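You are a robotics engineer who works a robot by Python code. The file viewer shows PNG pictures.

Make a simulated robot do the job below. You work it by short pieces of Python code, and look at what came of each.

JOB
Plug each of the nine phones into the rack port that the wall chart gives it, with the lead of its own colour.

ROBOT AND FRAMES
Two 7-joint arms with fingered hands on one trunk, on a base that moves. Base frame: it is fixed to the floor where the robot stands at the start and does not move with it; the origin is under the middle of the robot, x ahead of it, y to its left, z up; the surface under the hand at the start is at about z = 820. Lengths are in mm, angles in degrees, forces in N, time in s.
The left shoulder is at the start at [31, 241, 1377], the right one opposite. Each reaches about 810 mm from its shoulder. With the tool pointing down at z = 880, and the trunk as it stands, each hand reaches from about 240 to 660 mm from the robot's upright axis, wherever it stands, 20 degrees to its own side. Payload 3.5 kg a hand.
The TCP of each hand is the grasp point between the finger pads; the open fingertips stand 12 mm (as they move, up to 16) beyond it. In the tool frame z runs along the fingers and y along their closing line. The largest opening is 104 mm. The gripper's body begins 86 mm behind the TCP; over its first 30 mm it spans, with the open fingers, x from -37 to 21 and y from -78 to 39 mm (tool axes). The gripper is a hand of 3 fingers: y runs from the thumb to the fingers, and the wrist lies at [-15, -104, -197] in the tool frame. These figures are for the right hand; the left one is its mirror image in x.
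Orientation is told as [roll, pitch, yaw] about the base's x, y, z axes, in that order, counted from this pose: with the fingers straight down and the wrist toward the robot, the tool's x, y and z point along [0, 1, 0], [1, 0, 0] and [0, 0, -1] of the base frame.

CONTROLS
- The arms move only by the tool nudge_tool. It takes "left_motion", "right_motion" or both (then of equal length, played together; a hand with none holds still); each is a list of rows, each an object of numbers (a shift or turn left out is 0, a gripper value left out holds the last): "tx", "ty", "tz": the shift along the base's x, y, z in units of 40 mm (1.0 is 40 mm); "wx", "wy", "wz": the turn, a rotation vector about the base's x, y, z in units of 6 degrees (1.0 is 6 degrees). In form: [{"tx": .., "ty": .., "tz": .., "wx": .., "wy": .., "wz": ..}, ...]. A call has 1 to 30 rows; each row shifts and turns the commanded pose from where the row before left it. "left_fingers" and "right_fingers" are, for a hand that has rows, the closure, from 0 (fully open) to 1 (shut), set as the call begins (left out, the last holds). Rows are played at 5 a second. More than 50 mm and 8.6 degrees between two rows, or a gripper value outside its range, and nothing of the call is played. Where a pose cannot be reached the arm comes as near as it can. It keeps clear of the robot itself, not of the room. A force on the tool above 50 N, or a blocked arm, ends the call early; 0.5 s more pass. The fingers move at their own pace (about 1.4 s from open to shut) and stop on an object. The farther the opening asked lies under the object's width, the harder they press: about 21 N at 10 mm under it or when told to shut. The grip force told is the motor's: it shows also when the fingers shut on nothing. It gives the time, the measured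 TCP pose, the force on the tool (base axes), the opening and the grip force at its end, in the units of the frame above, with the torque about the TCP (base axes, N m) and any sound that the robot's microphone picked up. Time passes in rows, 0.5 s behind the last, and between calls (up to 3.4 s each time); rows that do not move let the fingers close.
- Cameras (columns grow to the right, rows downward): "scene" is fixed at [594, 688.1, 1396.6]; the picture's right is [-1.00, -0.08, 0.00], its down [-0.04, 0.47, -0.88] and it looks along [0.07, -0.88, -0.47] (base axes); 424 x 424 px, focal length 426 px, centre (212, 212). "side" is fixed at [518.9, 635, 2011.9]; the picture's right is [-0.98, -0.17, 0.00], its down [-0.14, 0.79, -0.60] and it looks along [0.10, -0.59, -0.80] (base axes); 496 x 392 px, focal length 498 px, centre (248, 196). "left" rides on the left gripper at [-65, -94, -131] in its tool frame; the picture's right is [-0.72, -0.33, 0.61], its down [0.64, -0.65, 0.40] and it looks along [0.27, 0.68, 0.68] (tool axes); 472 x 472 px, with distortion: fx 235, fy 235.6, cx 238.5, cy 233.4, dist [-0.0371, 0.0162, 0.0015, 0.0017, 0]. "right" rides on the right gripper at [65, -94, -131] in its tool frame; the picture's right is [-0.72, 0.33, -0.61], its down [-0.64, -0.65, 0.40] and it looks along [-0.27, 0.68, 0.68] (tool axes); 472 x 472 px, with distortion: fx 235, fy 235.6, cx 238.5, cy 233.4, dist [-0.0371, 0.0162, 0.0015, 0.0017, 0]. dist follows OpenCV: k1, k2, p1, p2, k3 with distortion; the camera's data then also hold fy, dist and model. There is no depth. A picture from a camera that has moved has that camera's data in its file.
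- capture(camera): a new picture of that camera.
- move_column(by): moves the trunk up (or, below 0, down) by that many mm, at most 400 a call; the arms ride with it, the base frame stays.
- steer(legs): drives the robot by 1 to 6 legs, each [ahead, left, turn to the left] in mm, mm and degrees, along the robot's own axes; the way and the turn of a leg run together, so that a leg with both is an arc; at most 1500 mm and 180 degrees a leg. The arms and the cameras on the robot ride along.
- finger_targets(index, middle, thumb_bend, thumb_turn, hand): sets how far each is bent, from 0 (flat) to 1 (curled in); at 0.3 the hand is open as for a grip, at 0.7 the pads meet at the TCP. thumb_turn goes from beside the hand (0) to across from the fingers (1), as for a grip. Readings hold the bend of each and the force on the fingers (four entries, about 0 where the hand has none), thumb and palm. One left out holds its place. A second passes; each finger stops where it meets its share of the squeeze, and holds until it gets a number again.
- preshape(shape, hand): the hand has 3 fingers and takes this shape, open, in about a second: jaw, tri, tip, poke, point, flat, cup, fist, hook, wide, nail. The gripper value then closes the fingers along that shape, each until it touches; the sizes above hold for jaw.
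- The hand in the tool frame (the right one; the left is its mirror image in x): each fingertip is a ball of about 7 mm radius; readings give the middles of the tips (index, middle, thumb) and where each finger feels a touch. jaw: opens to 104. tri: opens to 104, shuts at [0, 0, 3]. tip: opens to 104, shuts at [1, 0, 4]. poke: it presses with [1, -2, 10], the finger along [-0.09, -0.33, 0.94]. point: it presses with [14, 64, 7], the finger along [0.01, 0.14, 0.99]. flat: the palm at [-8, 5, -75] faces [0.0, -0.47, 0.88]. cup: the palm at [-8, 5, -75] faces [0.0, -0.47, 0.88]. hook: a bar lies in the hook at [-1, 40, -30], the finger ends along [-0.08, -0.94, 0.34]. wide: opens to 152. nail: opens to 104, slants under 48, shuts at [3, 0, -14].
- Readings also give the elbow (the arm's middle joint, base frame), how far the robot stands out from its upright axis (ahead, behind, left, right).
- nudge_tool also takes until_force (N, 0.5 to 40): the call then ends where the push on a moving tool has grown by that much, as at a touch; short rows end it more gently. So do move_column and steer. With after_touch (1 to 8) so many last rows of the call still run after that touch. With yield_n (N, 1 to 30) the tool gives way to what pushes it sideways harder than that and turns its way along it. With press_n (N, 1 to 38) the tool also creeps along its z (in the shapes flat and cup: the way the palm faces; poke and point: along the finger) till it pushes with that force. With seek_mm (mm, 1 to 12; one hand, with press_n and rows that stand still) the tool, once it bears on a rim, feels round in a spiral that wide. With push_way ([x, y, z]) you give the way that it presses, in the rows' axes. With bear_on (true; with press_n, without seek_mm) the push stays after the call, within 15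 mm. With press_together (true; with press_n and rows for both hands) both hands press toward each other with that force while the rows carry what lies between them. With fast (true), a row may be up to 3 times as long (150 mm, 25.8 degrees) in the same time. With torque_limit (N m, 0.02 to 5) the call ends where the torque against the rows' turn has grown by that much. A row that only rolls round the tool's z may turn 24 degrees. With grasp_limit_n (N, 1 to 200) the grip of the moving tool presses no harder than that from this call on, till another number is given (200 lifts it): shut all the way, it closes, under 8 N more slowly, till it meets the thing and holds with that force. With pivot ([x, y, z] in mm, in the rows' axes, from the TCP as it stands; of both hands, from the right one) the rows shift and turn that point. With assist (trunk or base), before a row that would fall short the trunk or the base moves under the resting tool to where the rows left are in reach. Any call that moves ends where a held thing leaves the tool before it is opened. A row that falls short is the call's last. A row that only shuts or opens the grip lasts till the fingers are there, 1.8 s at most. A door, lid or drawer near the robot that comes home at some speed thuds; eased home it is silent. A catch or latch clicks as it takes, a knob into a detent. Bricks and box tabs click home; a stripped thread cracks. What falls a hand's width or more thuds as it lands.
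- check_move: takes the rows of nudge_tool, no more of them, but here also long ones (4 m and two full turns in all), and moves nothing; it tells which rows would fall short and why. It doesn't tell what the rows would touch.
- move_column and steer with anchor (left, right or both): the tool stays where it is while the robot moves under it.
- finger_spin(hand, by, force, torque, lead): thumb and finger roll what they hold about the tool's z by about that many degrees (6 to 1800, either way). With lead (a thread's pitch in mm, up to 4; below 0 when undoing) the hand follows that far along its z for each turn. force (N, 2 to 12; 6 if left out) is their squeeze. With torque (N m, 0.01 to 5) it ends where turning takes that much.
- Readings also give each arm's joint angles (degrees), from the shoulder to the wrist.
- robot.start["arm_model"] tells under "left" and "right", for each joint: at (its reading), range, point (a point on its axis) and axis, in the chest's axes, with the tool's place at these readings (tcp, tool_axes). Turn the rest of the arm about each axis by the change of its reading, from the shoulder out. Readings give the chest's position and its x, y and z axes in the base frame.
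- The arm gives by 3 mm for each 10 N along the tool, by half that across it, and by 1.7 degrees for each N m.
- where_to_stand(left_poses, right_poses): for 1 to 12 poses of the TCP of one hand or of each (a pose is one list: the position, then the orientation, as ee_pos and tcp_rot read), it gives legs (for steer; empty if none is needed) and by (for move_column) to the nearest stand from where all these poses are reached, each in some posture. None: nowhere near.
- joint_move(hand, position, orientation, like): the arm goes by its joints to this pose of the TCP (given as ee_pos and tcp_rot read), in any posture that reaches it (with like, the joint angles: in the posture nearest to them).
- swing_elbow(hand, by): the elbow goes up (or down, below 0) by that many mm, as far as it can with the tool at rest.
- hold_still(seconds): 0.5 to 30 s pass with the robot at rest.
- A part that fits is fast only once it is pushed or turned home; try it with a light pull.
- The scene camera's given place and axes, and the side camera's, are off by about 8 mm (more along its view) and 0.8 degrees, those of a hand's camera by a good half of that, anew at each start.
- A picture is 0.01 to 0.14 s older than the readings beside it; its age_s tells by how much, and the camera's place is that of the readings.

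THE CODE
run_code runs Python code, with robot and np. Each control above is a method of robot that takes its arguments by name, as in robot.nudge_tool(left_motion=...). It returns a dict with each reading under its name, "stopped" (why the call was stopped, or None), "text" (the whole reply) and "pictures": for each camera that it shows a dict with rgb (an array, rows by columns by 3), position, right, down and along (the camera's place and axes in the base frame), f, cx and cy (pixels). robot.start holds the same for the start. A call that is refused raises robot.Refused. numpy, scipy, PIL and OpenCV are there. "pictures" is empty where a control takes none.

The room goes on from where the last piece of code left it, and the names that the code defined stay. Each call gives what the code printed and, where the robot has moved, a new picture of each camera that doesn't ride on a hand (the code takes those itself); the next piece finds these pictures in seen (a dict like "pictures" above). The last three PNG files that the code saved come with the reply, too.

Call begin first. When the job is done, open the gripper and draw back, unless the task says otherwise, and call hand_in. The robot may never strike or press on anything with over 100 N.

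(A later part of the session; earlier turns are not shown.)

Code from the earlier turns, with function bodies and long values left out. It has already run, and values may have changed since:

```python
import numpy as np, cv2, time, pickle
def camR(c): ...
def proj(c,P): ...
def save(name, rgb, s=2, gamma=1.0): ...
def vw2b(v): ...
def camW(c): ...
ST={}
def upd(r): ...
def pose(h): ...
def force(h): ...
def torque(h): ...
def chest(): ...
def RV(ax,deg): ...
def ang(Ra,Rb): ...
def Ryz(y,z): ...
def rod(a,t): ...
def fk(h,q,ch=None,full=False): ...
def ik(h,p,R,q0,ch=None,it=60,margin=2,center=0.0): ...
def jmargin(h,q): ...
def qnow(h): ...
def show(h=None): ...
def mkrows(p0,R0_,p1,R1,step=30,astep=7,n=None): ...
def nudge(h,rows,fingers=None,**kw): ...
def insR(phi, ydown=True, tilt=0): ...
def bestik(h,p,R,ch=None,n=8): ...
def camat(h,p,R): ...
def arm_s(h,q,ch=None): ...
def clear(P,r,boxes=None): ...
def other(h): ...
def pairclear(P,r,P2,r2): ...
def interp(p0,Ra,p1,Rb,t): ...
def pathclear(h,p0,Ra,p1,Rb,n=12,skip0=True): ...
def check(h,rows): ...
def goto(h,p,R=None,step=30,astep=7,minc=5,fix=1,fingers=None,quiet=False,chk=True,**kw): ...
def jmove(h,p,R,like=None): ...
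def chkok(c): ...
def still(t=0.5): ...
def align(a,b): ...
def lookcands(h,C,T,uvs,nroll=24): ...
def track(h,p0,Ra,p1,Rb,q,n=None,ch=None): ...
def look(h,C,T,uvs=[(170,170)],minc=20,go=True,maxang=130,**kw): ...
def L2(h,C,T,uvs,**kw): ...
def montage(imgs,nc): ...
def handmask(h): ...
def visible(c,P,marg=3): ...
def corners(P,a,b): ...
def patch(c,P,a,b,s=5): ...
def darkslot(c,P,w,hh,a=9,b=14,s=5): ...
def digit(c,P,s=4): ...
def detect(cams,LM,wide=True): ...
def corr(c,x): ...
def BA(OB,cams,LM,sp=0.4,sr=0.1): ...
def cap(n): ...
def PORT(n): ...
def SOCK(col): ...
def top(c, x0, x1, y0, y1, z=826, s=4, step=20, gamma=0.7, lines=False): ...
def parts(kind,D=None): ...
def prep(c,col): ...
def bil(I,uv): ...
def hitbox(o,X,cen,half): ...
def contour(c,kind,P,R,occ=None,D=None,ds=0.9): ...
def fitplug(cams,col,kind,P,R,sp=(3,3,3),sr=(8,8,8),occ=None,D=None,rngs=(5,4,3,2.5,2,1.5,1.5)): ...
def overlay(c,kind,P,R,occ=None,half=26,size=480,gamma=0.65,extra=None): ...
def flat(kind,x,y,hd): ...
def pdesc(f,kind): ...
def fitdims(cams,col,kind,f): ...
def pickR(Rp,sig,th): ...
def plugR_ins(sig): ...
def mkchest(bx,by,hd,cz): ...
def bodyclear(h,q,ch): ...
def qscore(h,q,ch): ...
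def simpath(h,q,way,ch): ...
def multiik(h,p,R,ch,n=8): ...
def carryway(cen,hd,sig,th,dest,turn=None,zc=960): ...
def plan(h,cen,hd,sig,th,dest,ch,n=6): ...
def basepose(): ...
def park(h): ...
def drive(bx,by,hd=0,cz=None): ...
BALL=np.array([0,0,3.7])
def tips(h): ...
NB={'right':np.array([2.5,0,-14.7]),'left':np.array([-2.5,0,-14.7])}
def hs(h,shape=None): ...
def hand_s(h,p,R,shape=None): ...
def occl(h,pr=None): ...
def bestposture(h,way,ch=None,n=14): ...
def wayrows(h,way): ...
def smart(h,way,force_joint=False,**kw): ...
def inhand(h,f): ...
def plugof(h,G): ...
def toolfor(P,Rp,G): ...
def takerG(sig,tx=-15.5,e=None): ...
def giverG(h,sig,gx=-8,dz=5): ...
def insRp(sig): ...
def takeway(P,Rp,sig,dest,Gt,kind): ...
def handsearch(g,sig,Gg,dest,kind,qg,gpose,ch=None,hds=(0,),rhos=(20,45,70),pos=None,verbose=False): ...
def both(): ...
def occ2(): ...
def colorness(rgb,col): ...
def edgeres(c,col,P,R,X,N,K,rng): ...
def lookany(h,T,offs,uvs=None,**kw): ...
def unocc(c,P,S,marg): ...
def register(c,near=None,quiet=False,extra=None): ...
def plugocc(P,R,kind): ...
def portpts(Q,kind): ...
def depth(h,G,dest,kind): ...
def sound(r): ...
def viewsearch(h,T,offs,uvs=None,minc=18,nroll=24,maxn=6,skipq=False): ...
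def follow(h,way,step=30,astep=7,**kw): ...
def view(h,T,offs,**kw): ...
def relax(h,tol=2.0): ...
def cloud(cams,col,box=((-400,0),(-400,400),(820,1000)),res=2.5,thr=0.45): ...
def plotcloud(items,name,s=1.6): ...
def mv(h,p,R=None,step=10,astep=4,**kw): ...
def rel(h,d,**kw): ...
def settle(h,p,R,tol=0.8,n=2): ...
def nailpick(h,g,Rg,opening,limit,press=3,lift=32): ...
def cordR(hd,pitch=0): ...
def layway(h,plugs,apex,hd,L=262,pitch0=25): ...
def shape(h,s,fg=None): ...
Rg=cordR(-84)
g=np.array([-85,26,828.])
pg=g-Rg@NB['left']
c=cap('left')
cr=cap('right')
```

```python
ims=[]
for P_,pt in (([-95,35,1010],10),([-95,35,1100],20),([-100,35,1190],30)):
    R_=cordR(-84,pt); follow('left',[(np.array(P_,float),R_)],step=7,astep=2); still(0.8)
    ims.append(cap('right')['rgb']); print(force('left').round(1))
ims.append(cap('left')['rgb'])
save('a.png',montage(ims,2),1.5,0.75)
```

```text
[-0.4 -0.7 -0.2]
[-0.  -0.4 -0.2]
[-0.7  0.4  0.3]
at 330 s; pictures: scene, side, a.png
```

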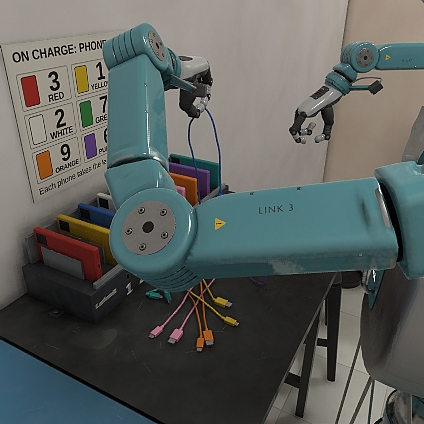

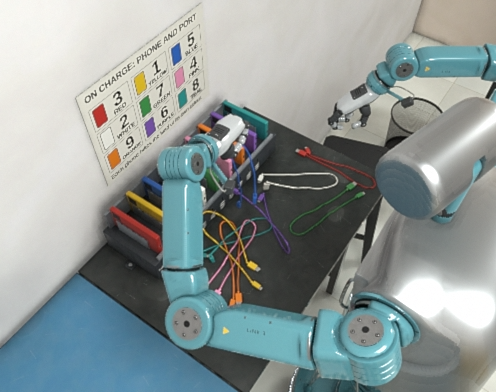

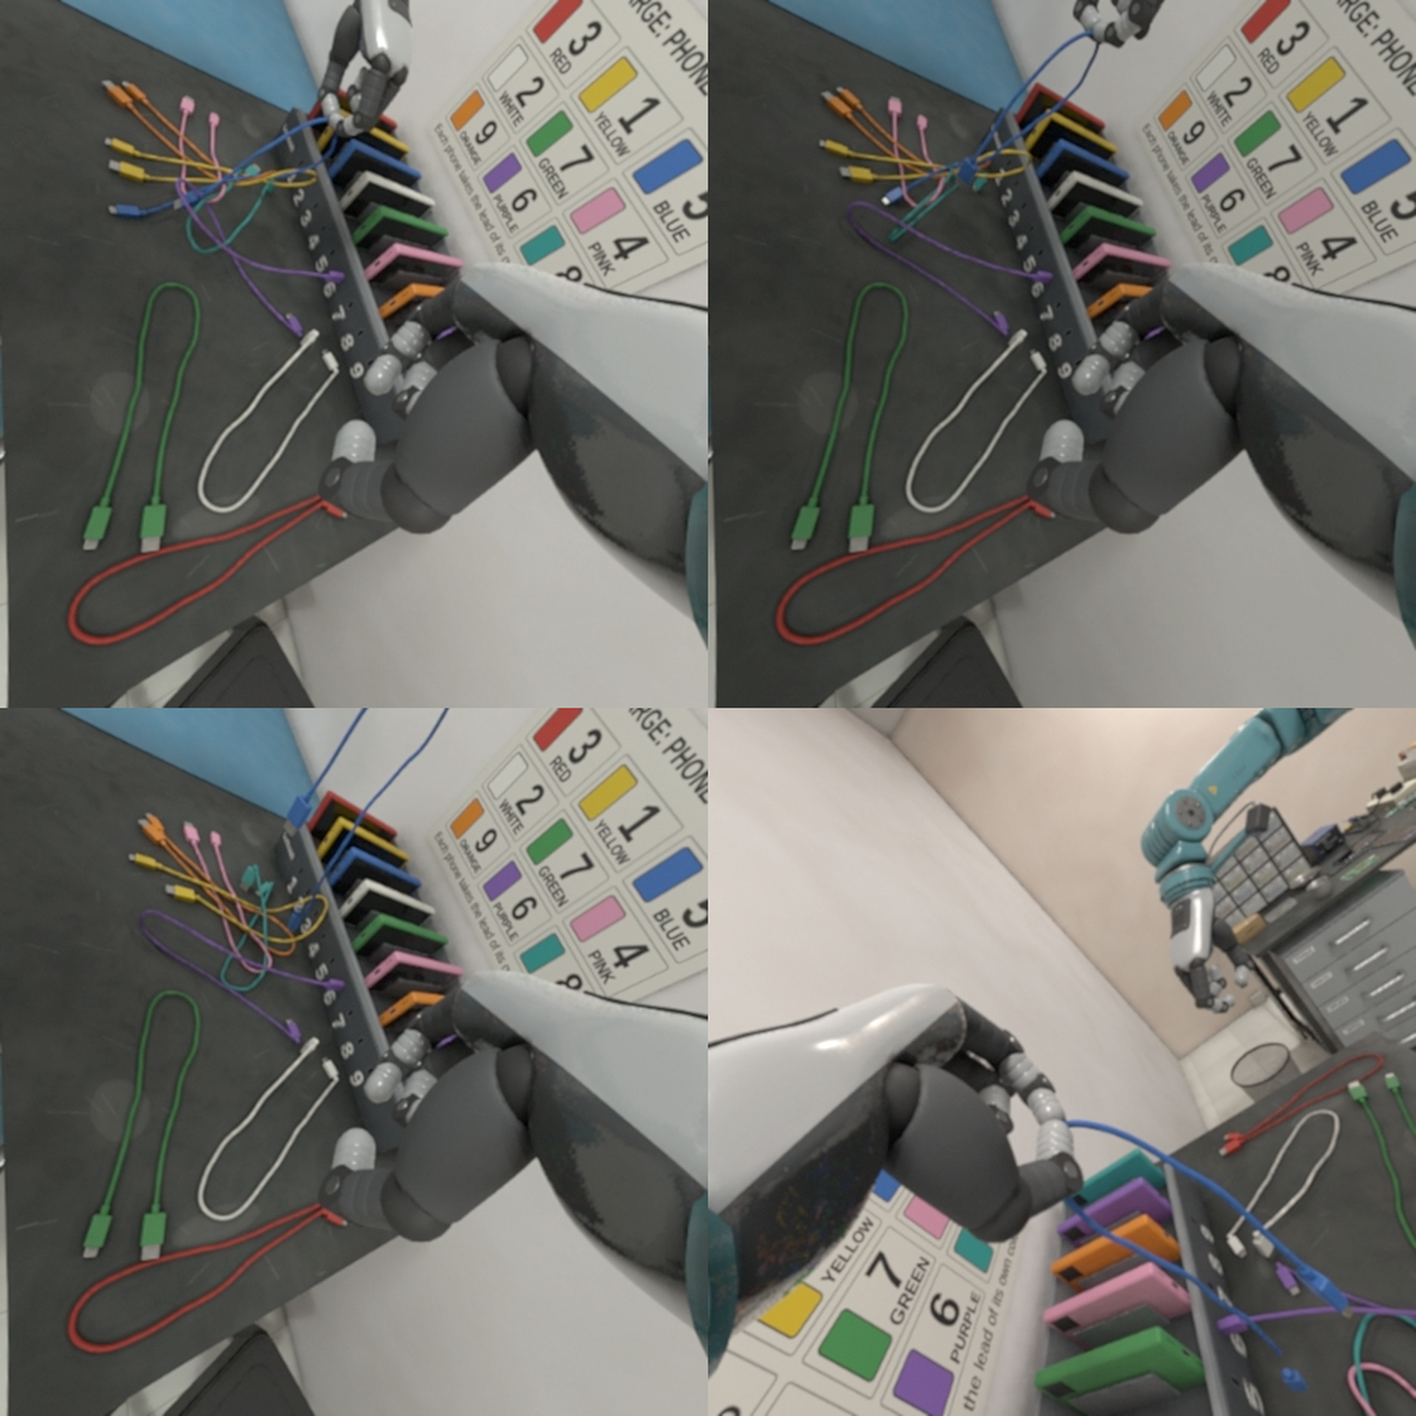

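```python
rel('left',[-10,0,35],step=8); still(1)
cr=cap('right'); Pc=cloud([cap('left'),cr],'blue',box=((-250,-10),(-100,200),(820,1100)),res=3); print(Pc[:,2].min(), Pc[Pc[:,2]<Pc[:,2].min()+20].mean(0))
way=layway('left',[-25,335],[-300,335],0,L=330)
way=[(np.array([-75,200,1225.]),cordR(-40,25)),(way[0][0]+[-30,0,45],way[0][1])]+[(way[0][0]+[-30,0,0],way[0][1])]+way[1:]
print([w[0].round() for w in way]); c=check('left',wayrows('left',way)); print(c['text'][:300])
```

```text
912 [-101.53   29.03  924.1 ]
[array([ -75.,  200., 1225.]), array([ -49.,  338., 1217.]), array([ -49.,  338., 1172.]), array([-113.,  338., 1119.]), array([-197.,  338., 1063.]), array([-261.,  338.,  976.]), array([-294.,  338.,  882.]), array([-300.,  338.,  815.])]
left hand would fall short: row 5, 6, 7, 8 (row 5: joint 4 at its end (1 is at the shoulder); short by 78.0 mm and 6.0 degrees; another posture of the arm reaches the last pose; with assist the robot looks for a place from which the rows are in reach)
left fingertips at the last pose, as now bent (b
at 337 s; pictures: scene, side
```

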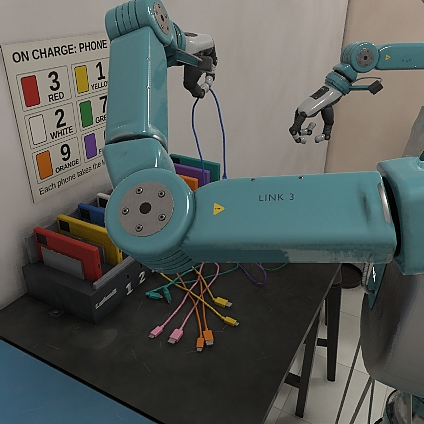

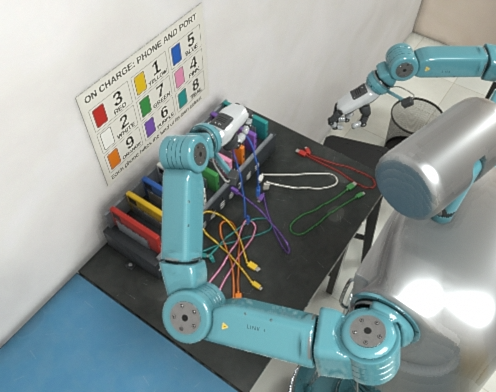

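```python
way=layway('left',[-285,325],[-45,320],-84,L=320)
way=[(way[0][0]+[0,0,55],way[0][1])]+way
print([w[0].round() for w in way]); c=check('left',wayrows('left',way)); print(c['text'][:300])
if chkok(c):
    follow('left',way[:1],step=12,astep=3); still(2); follow('left',way[1:],step=10,astep=3)
    nudge('left',[{}]*3,fingers=0.8); rel('left',[0,0,30],step=8); rel('left',[-60,0,190],step=30); still()
    c=view('left',[-160,150,822],[(-60,40,290),(-40,80,300)],uvs=[(150,190),(130,250)],minc=40)
    save('a.png',top(c,-370,20,-100,400,824,2.8,40),1)
```

```text
[array([-282.,  319., 1217.]), array([-282.,  319., 1162.]), array([-200.,  317., 1110.]), array([-128.,  318., 1055.]), array([-74., 319., 971.]), array([-48., 320., 880.]), array([-43., 320., 815.])]
every row is in reach
left fingertips at the last pose, as now bent (base frame): [[833.0, 139.0, 828.0], [847.0, 140.0, 874.0], [838.0, 150.0, 830.0]]
at 366 s; pictures: scene, side, a.png
```

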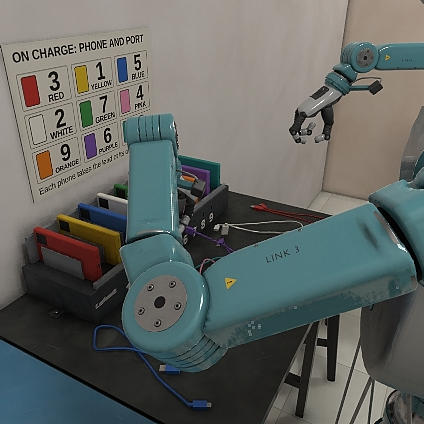

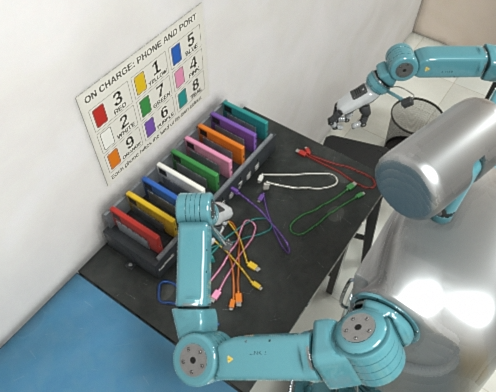

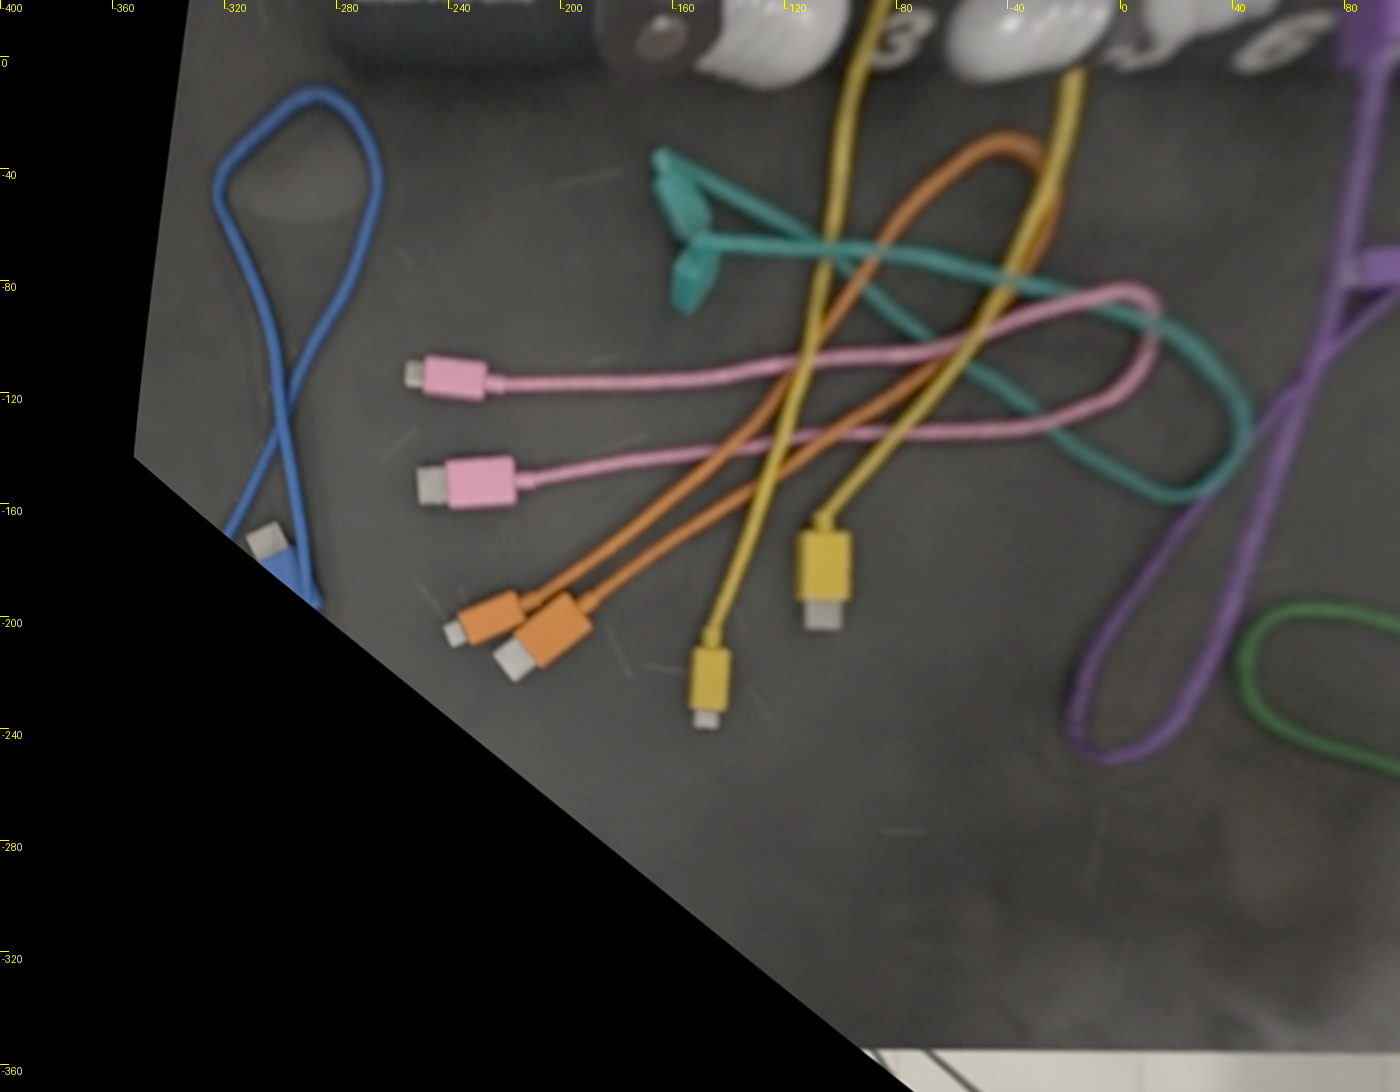

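```python
c1=c
c2=view('left',[-70,90,840],[(-170,130,190),(-190,100,200)],uvs=[(150,190),(130,250)],minc=40)
c3=view('right',[-70,70,840],[(-140,-150,200),(-120,-180,220)],uvs=[(150,190),(130,250)],minc=40)
save('a.png',montage([c2['rgb'],c3['rgb']],2),1.7,0.75)
CL={k:cloud([c2,c3],k,box=((-260,10),(-80,280),(820,930)),res=2) for k in ('yellow','teal','pink','orange')}
plotcloud(list(CL.items()),'b.png')
```

```text
at 374 s; pictures: scene, side, a.png, b.png
```

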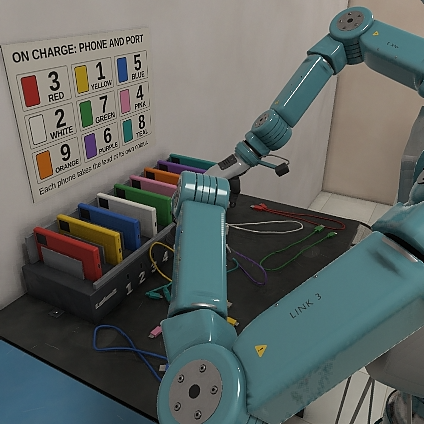

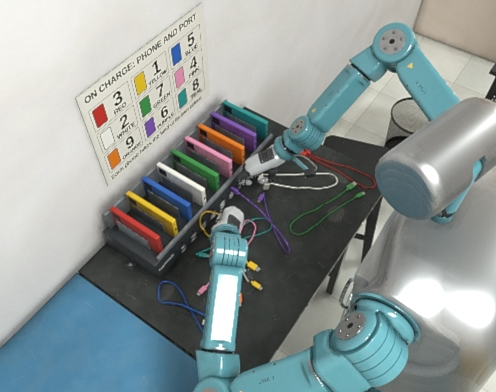

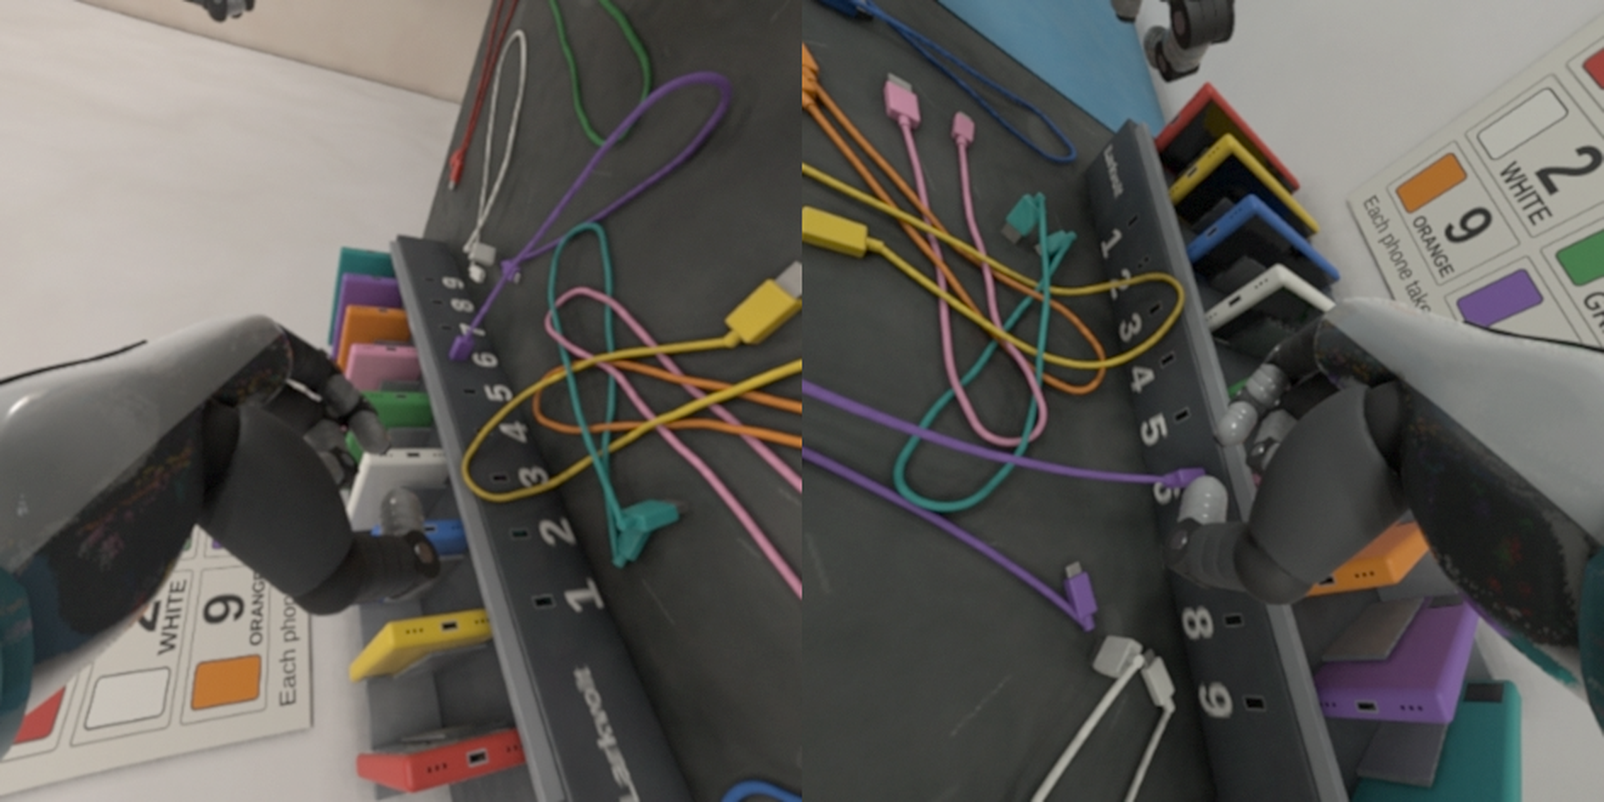

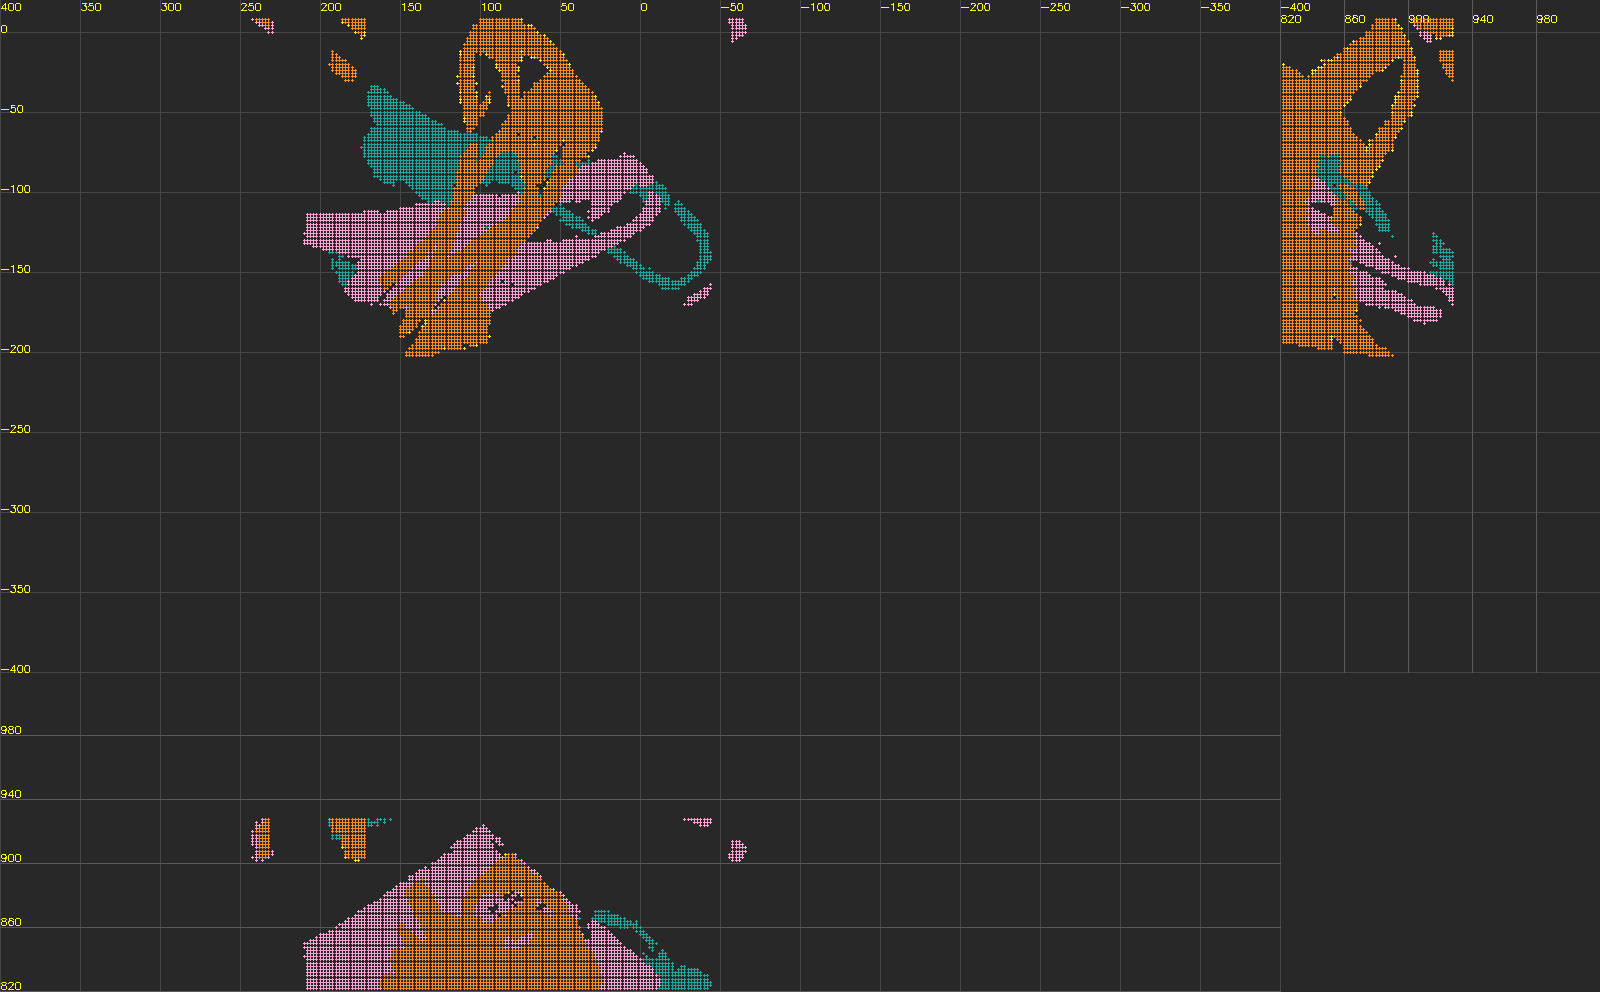

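```python
lib15 = r'''
HH=dict(red=1,orange=27,yellow=48,green=128,teal=175,blue=217,purple=273,pink=333)
def colmask(c,col):
    hsv=cv2.cvtColor((c['rgb']/255.).astype(np.float32),cv2.COLOR_RGB2HSV); h,s,v=hsv[...,0],hsv[...,1],hsv[...,2]
    if col=='white': return ((v>0.45)&(s<0.15)).astype(np.uint8)
    D=np.stack([np.abs((h-x+180)%360-180) for x in HH.values()]); k=list(HH).index(col)
    return ((D.argmin(0)==k)&(D[k]<22)&(s>(0.2 if col=='pink' else 0.33))&(v>0.1)).astype(np.uint8)
def cloud(cams,col,box=((-400,0),(-400,400),(820,1000)),res=2.5,dil=2,need=None):
    xs=np.arange(*box[0],res); ys=np.arange(*box[1],res); zs=np.arange(box[2][0]+2,box[2][1],res); out=[]
    X,Y=np.meshgrid(xs,ys,indexing='ij')
    Ms=[cv2.dilate(colmask(c,col),np.ones((dil+1,dil+1),np.uint8)) if dil else colmask(c,col) for c in cams]
    for z in zs:
        P=np.stack([X,Y,np.full_like(X,z)],-1).reshape(-1,3)
        for c,M in zip(cams,Ms):
            if not len(P): break
            q=(P-c['position'])@camR(c).T; P=P[(q[:,2]>20)&(np.hypot(q[:,0],q[:,1])<1.6*q[:,2])]
            uv=np.round(proj(c,P)).astype(int); ok=(uv>=0).all(1)&(uv[:,0]<M.shape[1])&(uv[:,1]<M.shape[0]); P=P[ok];uv=uv[ok]
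            P=P[M[uv[:,1],uv[:,0]]>0]
        out.append(P)
    return np.vstack(out)
def local(P,p,r=9):
    p=np.array(p,float)
    for k in range(3):
        Q=P[np.linalg.norm(P-p,axis=1)<r+ (6 if k==0 else 0)]; m=Q.mean(0); d=np.linalg.svd(Q-m,full_matrices=False)[2][0]; p=m+d*((p-m)@d)
    return p,d
'''
open('lib15.py','w').write(lib15); exec(lib15)
CL={k:cloud([c2,c3,c1],k,box=((-260,10),(-80,280),(820,930)),res=1.5,dil=0) for k in ('teal','pink','orange','yellow')}
plotcloud(list(CL.items()),'b.png')
Py=CL['yellow']
for x in (-20,-35,-50,-65):
    for side in (Py[:,1]>80,Py[:,1]<80):
        Q=Py[side&(abs(Py[:,0]-x)<2)]; print(x,len(Q),Q.mean(0) if len(Q) else '',Q.std(0) if len(Q) else '')
```

```text
-20 108 [-19.88 106.85 865.17] [1.24 3.98 6.92]
-20 5 [-20.6  77.5 902.4] [1.2  1.64 0.73]
-35 101 [-35.   107.54 846.12] [1.23 1.69 3.9 ]
-35 122 [-35.    42.25 859.18] [1.21 2.03 4.33]
-50 108 [-49.99 105.54 836.38] [1.23 1.94 3.56]
-50 77 [-49.98  38.73 849.35] [1.22 1.43 3.66]
-65 2 [-65.75 105.25 828.75] [0.75 0.75 0.75]
-65 128 [-64.99  50.05 853.02] [ 1.19 12.79 23.89]
at 374 s; pictures: b.png
```

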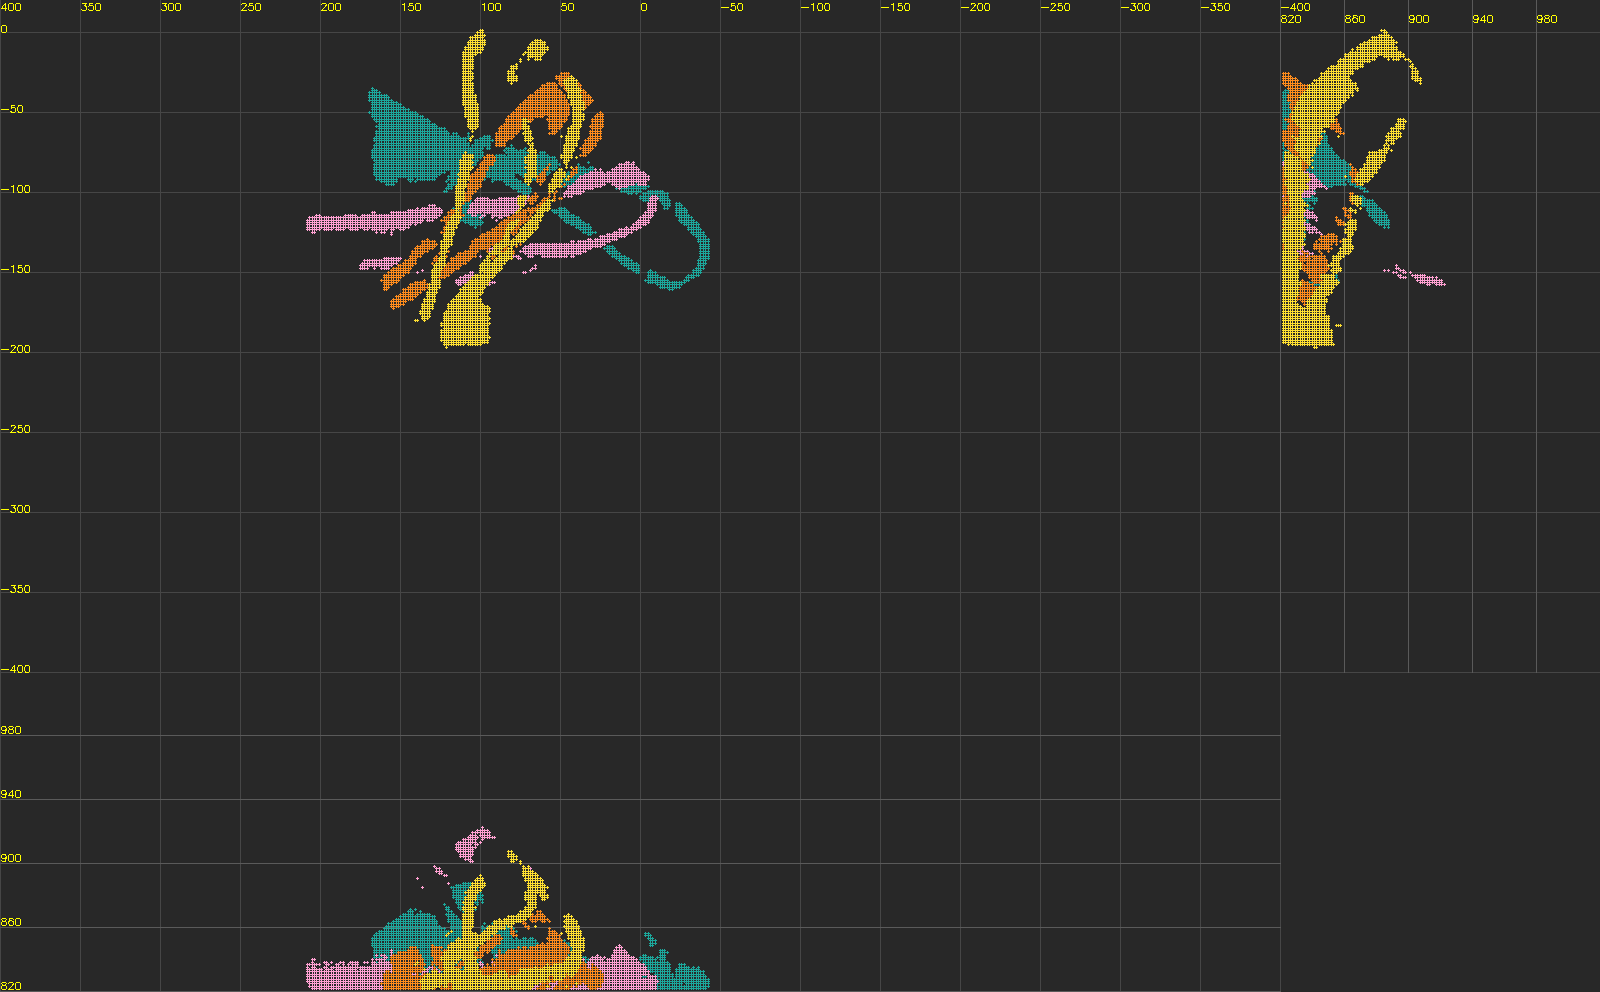

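```python
rel('right',[-60,-80,110],step=30); rel('left',[-40,120,110],step=30); show()
drive(-600,150,0,1260)
shape('right','tip',0.85); shape('left','tip',0.78)
g,d=local(Py,[-42,106,841]); d=d*np.sign(d[0]); print(g,d)
Rg=Ryz([0,1,0],[0.45,0,-0.89]); pg=g-Rg@BALL
smart('right',[(pg+[-30,0,110],Rg),(pg,Rg),(np.array([-150,100,1330.]),cordR(55,45))]); show('right')
goto('right',pg-45*Rg[:,2],Rg); still()
cl=view('left',g,[(-120,150,110),(-100,170,140),(-140,120,150)],minc=25); cr=cap('right')
Py=cloud([cl,cr],'yellow',box=((-70,-15),(90,125),(825,875)),res=0.8,dil=0); g2,d2=local(Py,g); print(g2,d2)
def mark(c,P,half=45,size=600,gamma=0.65,cen=None):
    P=np.atleast_2d(P); cen=P[0] if cen is None else cen; uv=proj(c,cen); hp=max(8,np.linalg.norm(proj(c,cen+camR(c)[0]*half)-uv)); s=size/2/hp
    a=(uv[0]-hp+np.arange(size)/s).astype(np.float32); b=(uv[1]-hp+np.arange(size)/s).astype(np.float32); A,B=np.meshgrid(a,b)
    img=cv2.remap(np.ascontiguousarray(c['rgb']),A,B,cv2.INTER_CUBIC); img=(255*(img/255.)**gamma).astype(np.uint8)
    for k,u in enumerate((proj(c,P)-uv+hp)*s): cv2.circle(img,(int(u[0]*8),int(u[1]*8)),24,(0,255,255) if k==0 else (255,40,40),-1,cv2.LINE_AA,3)
    return img
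save('a.png',montage([mark(k,np.vstack([g2,g,tips('right')]),60,700) for k in (cl,cr)],2),1)
```

```text
left p [-134.4  257.6 1086.6] y [ 0.14 -0.98  0.13] z [ 0.61 -0.02 -0.8 ] F [0.4 0.2 0.6] w 22.2 gf 0.1 q [ 49.  65. -31. 133.  76. -57. -35.]
right p [-136.  -138.6 1041. ] y [0.69 0.72 0.12] z [ 0.18 -0.01 -0.98] F [-0.8 -0.4 -0.3] w 21.5 gf 0.1 q [-26. 139.  16. 128.  42. -10.  69.]
base [-601.6  149.     0.4] chest [-572.  152. 1261.]
[-41.94 106.66 840.76] [0.83 0.11 0.54]
right p [-72.  105.3 954.4] y [ 0.  1. -0.] z [ 0.45 -0.   -0.89] F [-0.3  0.1  0.3] w 17.5 gf 0.1 q [ 79.  34. -90.  97.  70. -38. -32.]
[-41.52 106.28 840.22] [0.82 0.13 0.55]
at 399 s; pictures: scene, side, a.png
```

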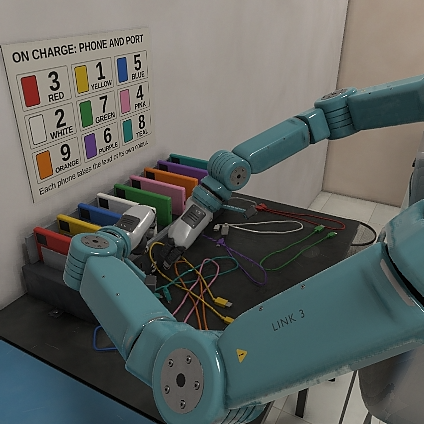

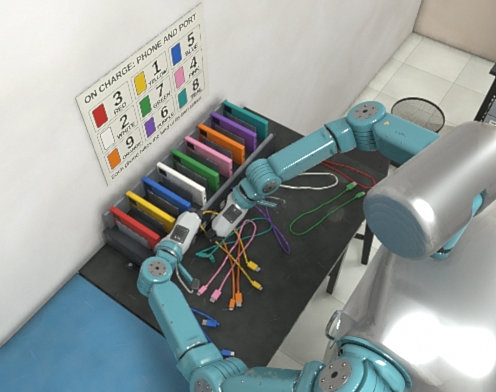

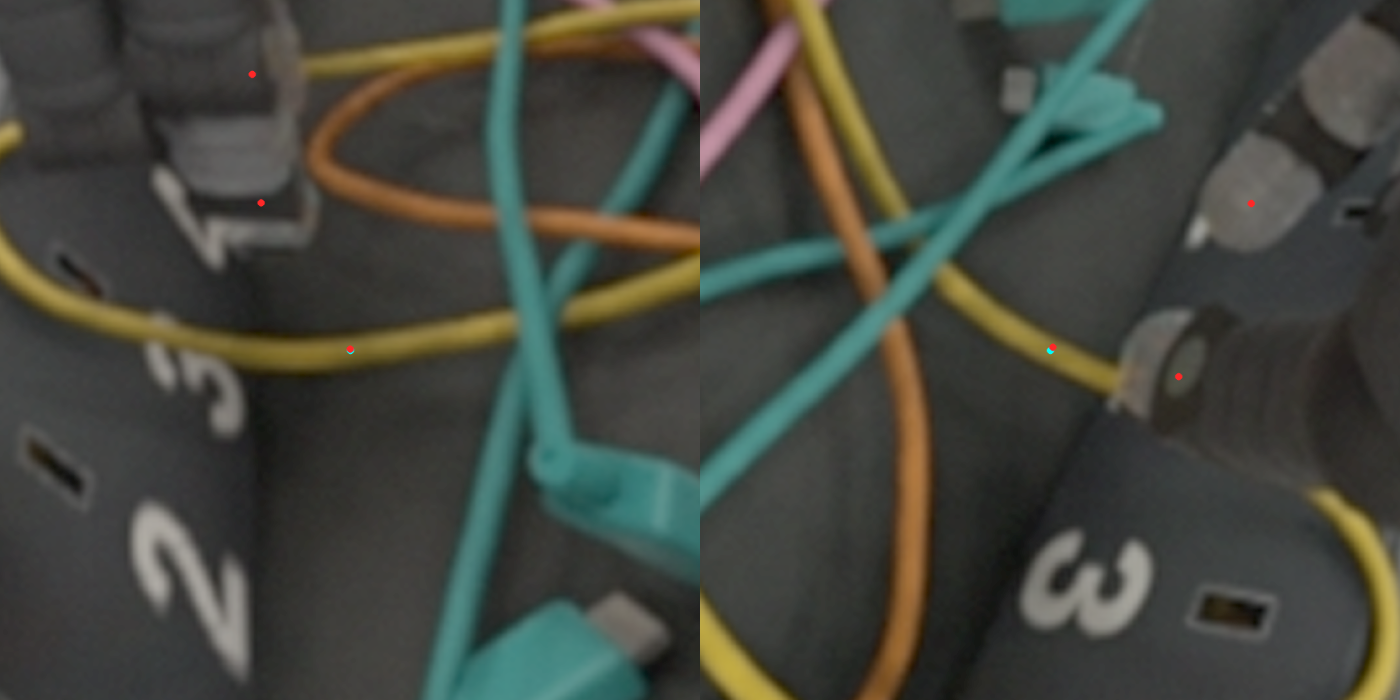

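```python
g=g2+np.array([0.82,0.13,0.55])*4; pg=g+Rg[:,2]*0.5-Rg@BALL
mv('right',pg,Rg,step=6); print(settle('right',pg,Rg))
r=nudge('right',[{}]*5,fingers=1.0,grasp_limit_n=200); print(ST['right_grip_width'],ST['right_gripper_force'],r.get('right_touch'),ST['right_fingertips'])
rel('right',[-8,0,30],step=6); still(); cl=cap('left'); cr=cap('right')
save('a.png',montage([mark(k,np.vstack([tips('right')]),60,600) for k in (cl,cr)],2),1)
rel('left',[-60,100,60],step=25)
ims=[]
for P_,R_ in (([-70,100,1000],Ryz([0,1,0],[0.2,0,-1])),([-90,95,1110],cordR(80,20))):
    follow('right',[(np.array(P_,float),R_)],step=7,astep=2); still(0.6); ims.append(cap('right')['rgb'])
save('b.png',montage(ims,2),1.5,0.75)
```

```text
[0.3 0.4 0.3]
0.0 21.1 None [[1.9, 3.4, 4.4], [-8.1, -1.8, -53.0], [-0.4, -3.9, 2.3]]
at 418 s; pictures: scene, side, a.png, b.png
```

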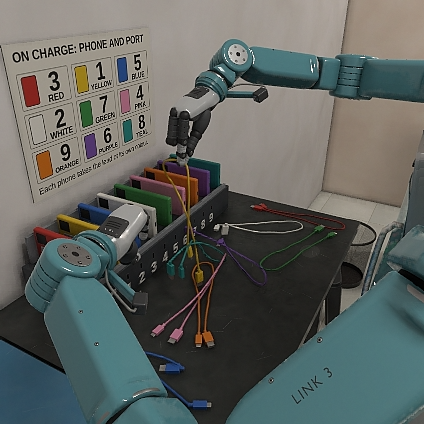

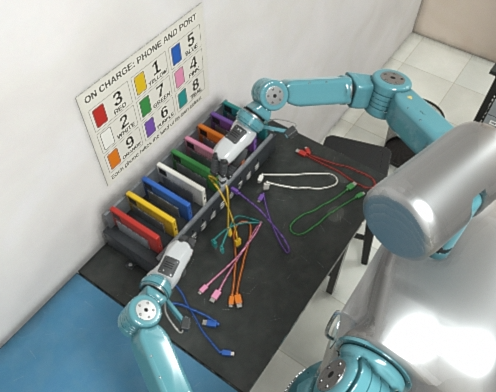

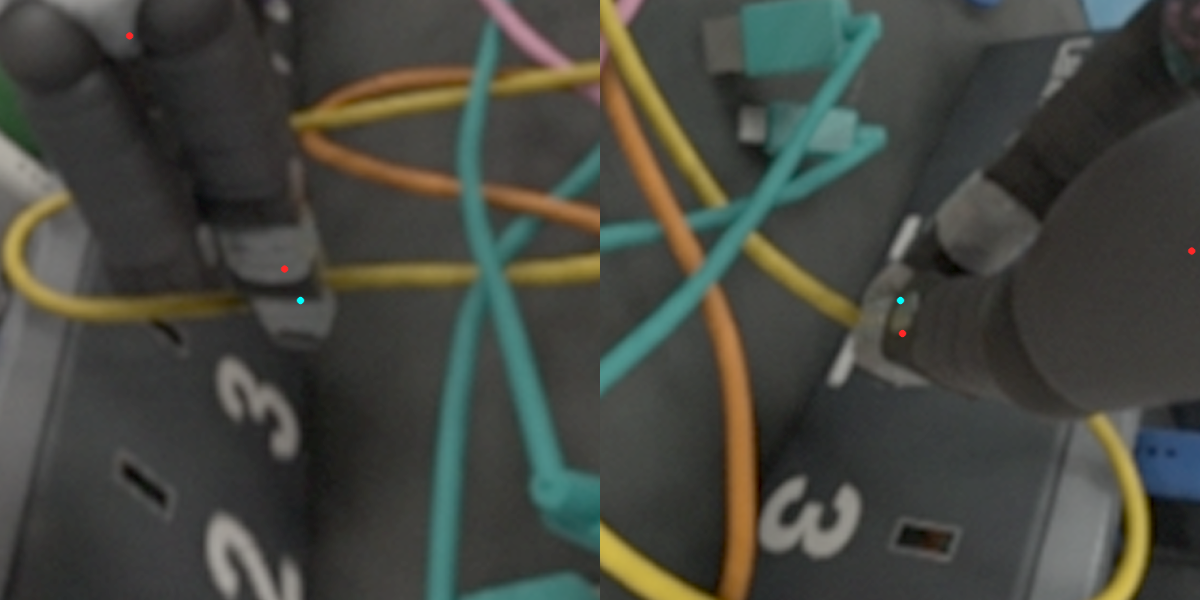

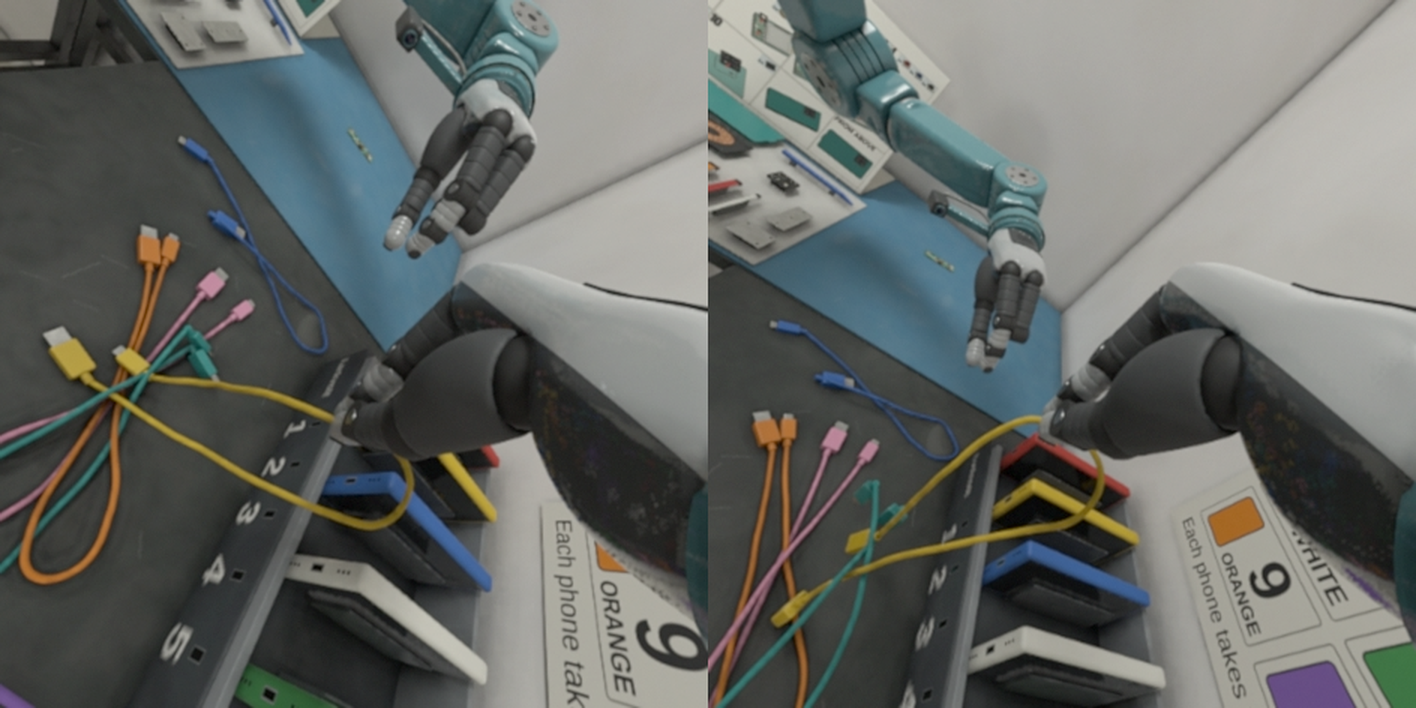

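```python
cl=view('left',[-100,90,930],[(-170,220,60),(-150,250,100),(-200,200,120)],minc=30)
ims=[cl['rgb']]
for P_,R_ in (([-100,95,1170],cordR(70,30)),([-110,95,1230],cordR(62,40))):
    follow('right',[(np.array(P_,float),R_)],step=7,astep=2); still(0.8); ims.append(cap('left')['rgb'])
ims.append(cap('right')['rgb'])
save('a.png',montage(ims,2),1.6,0.75)
```

```text
at 428 s; pictures: scene, side, a.png
```

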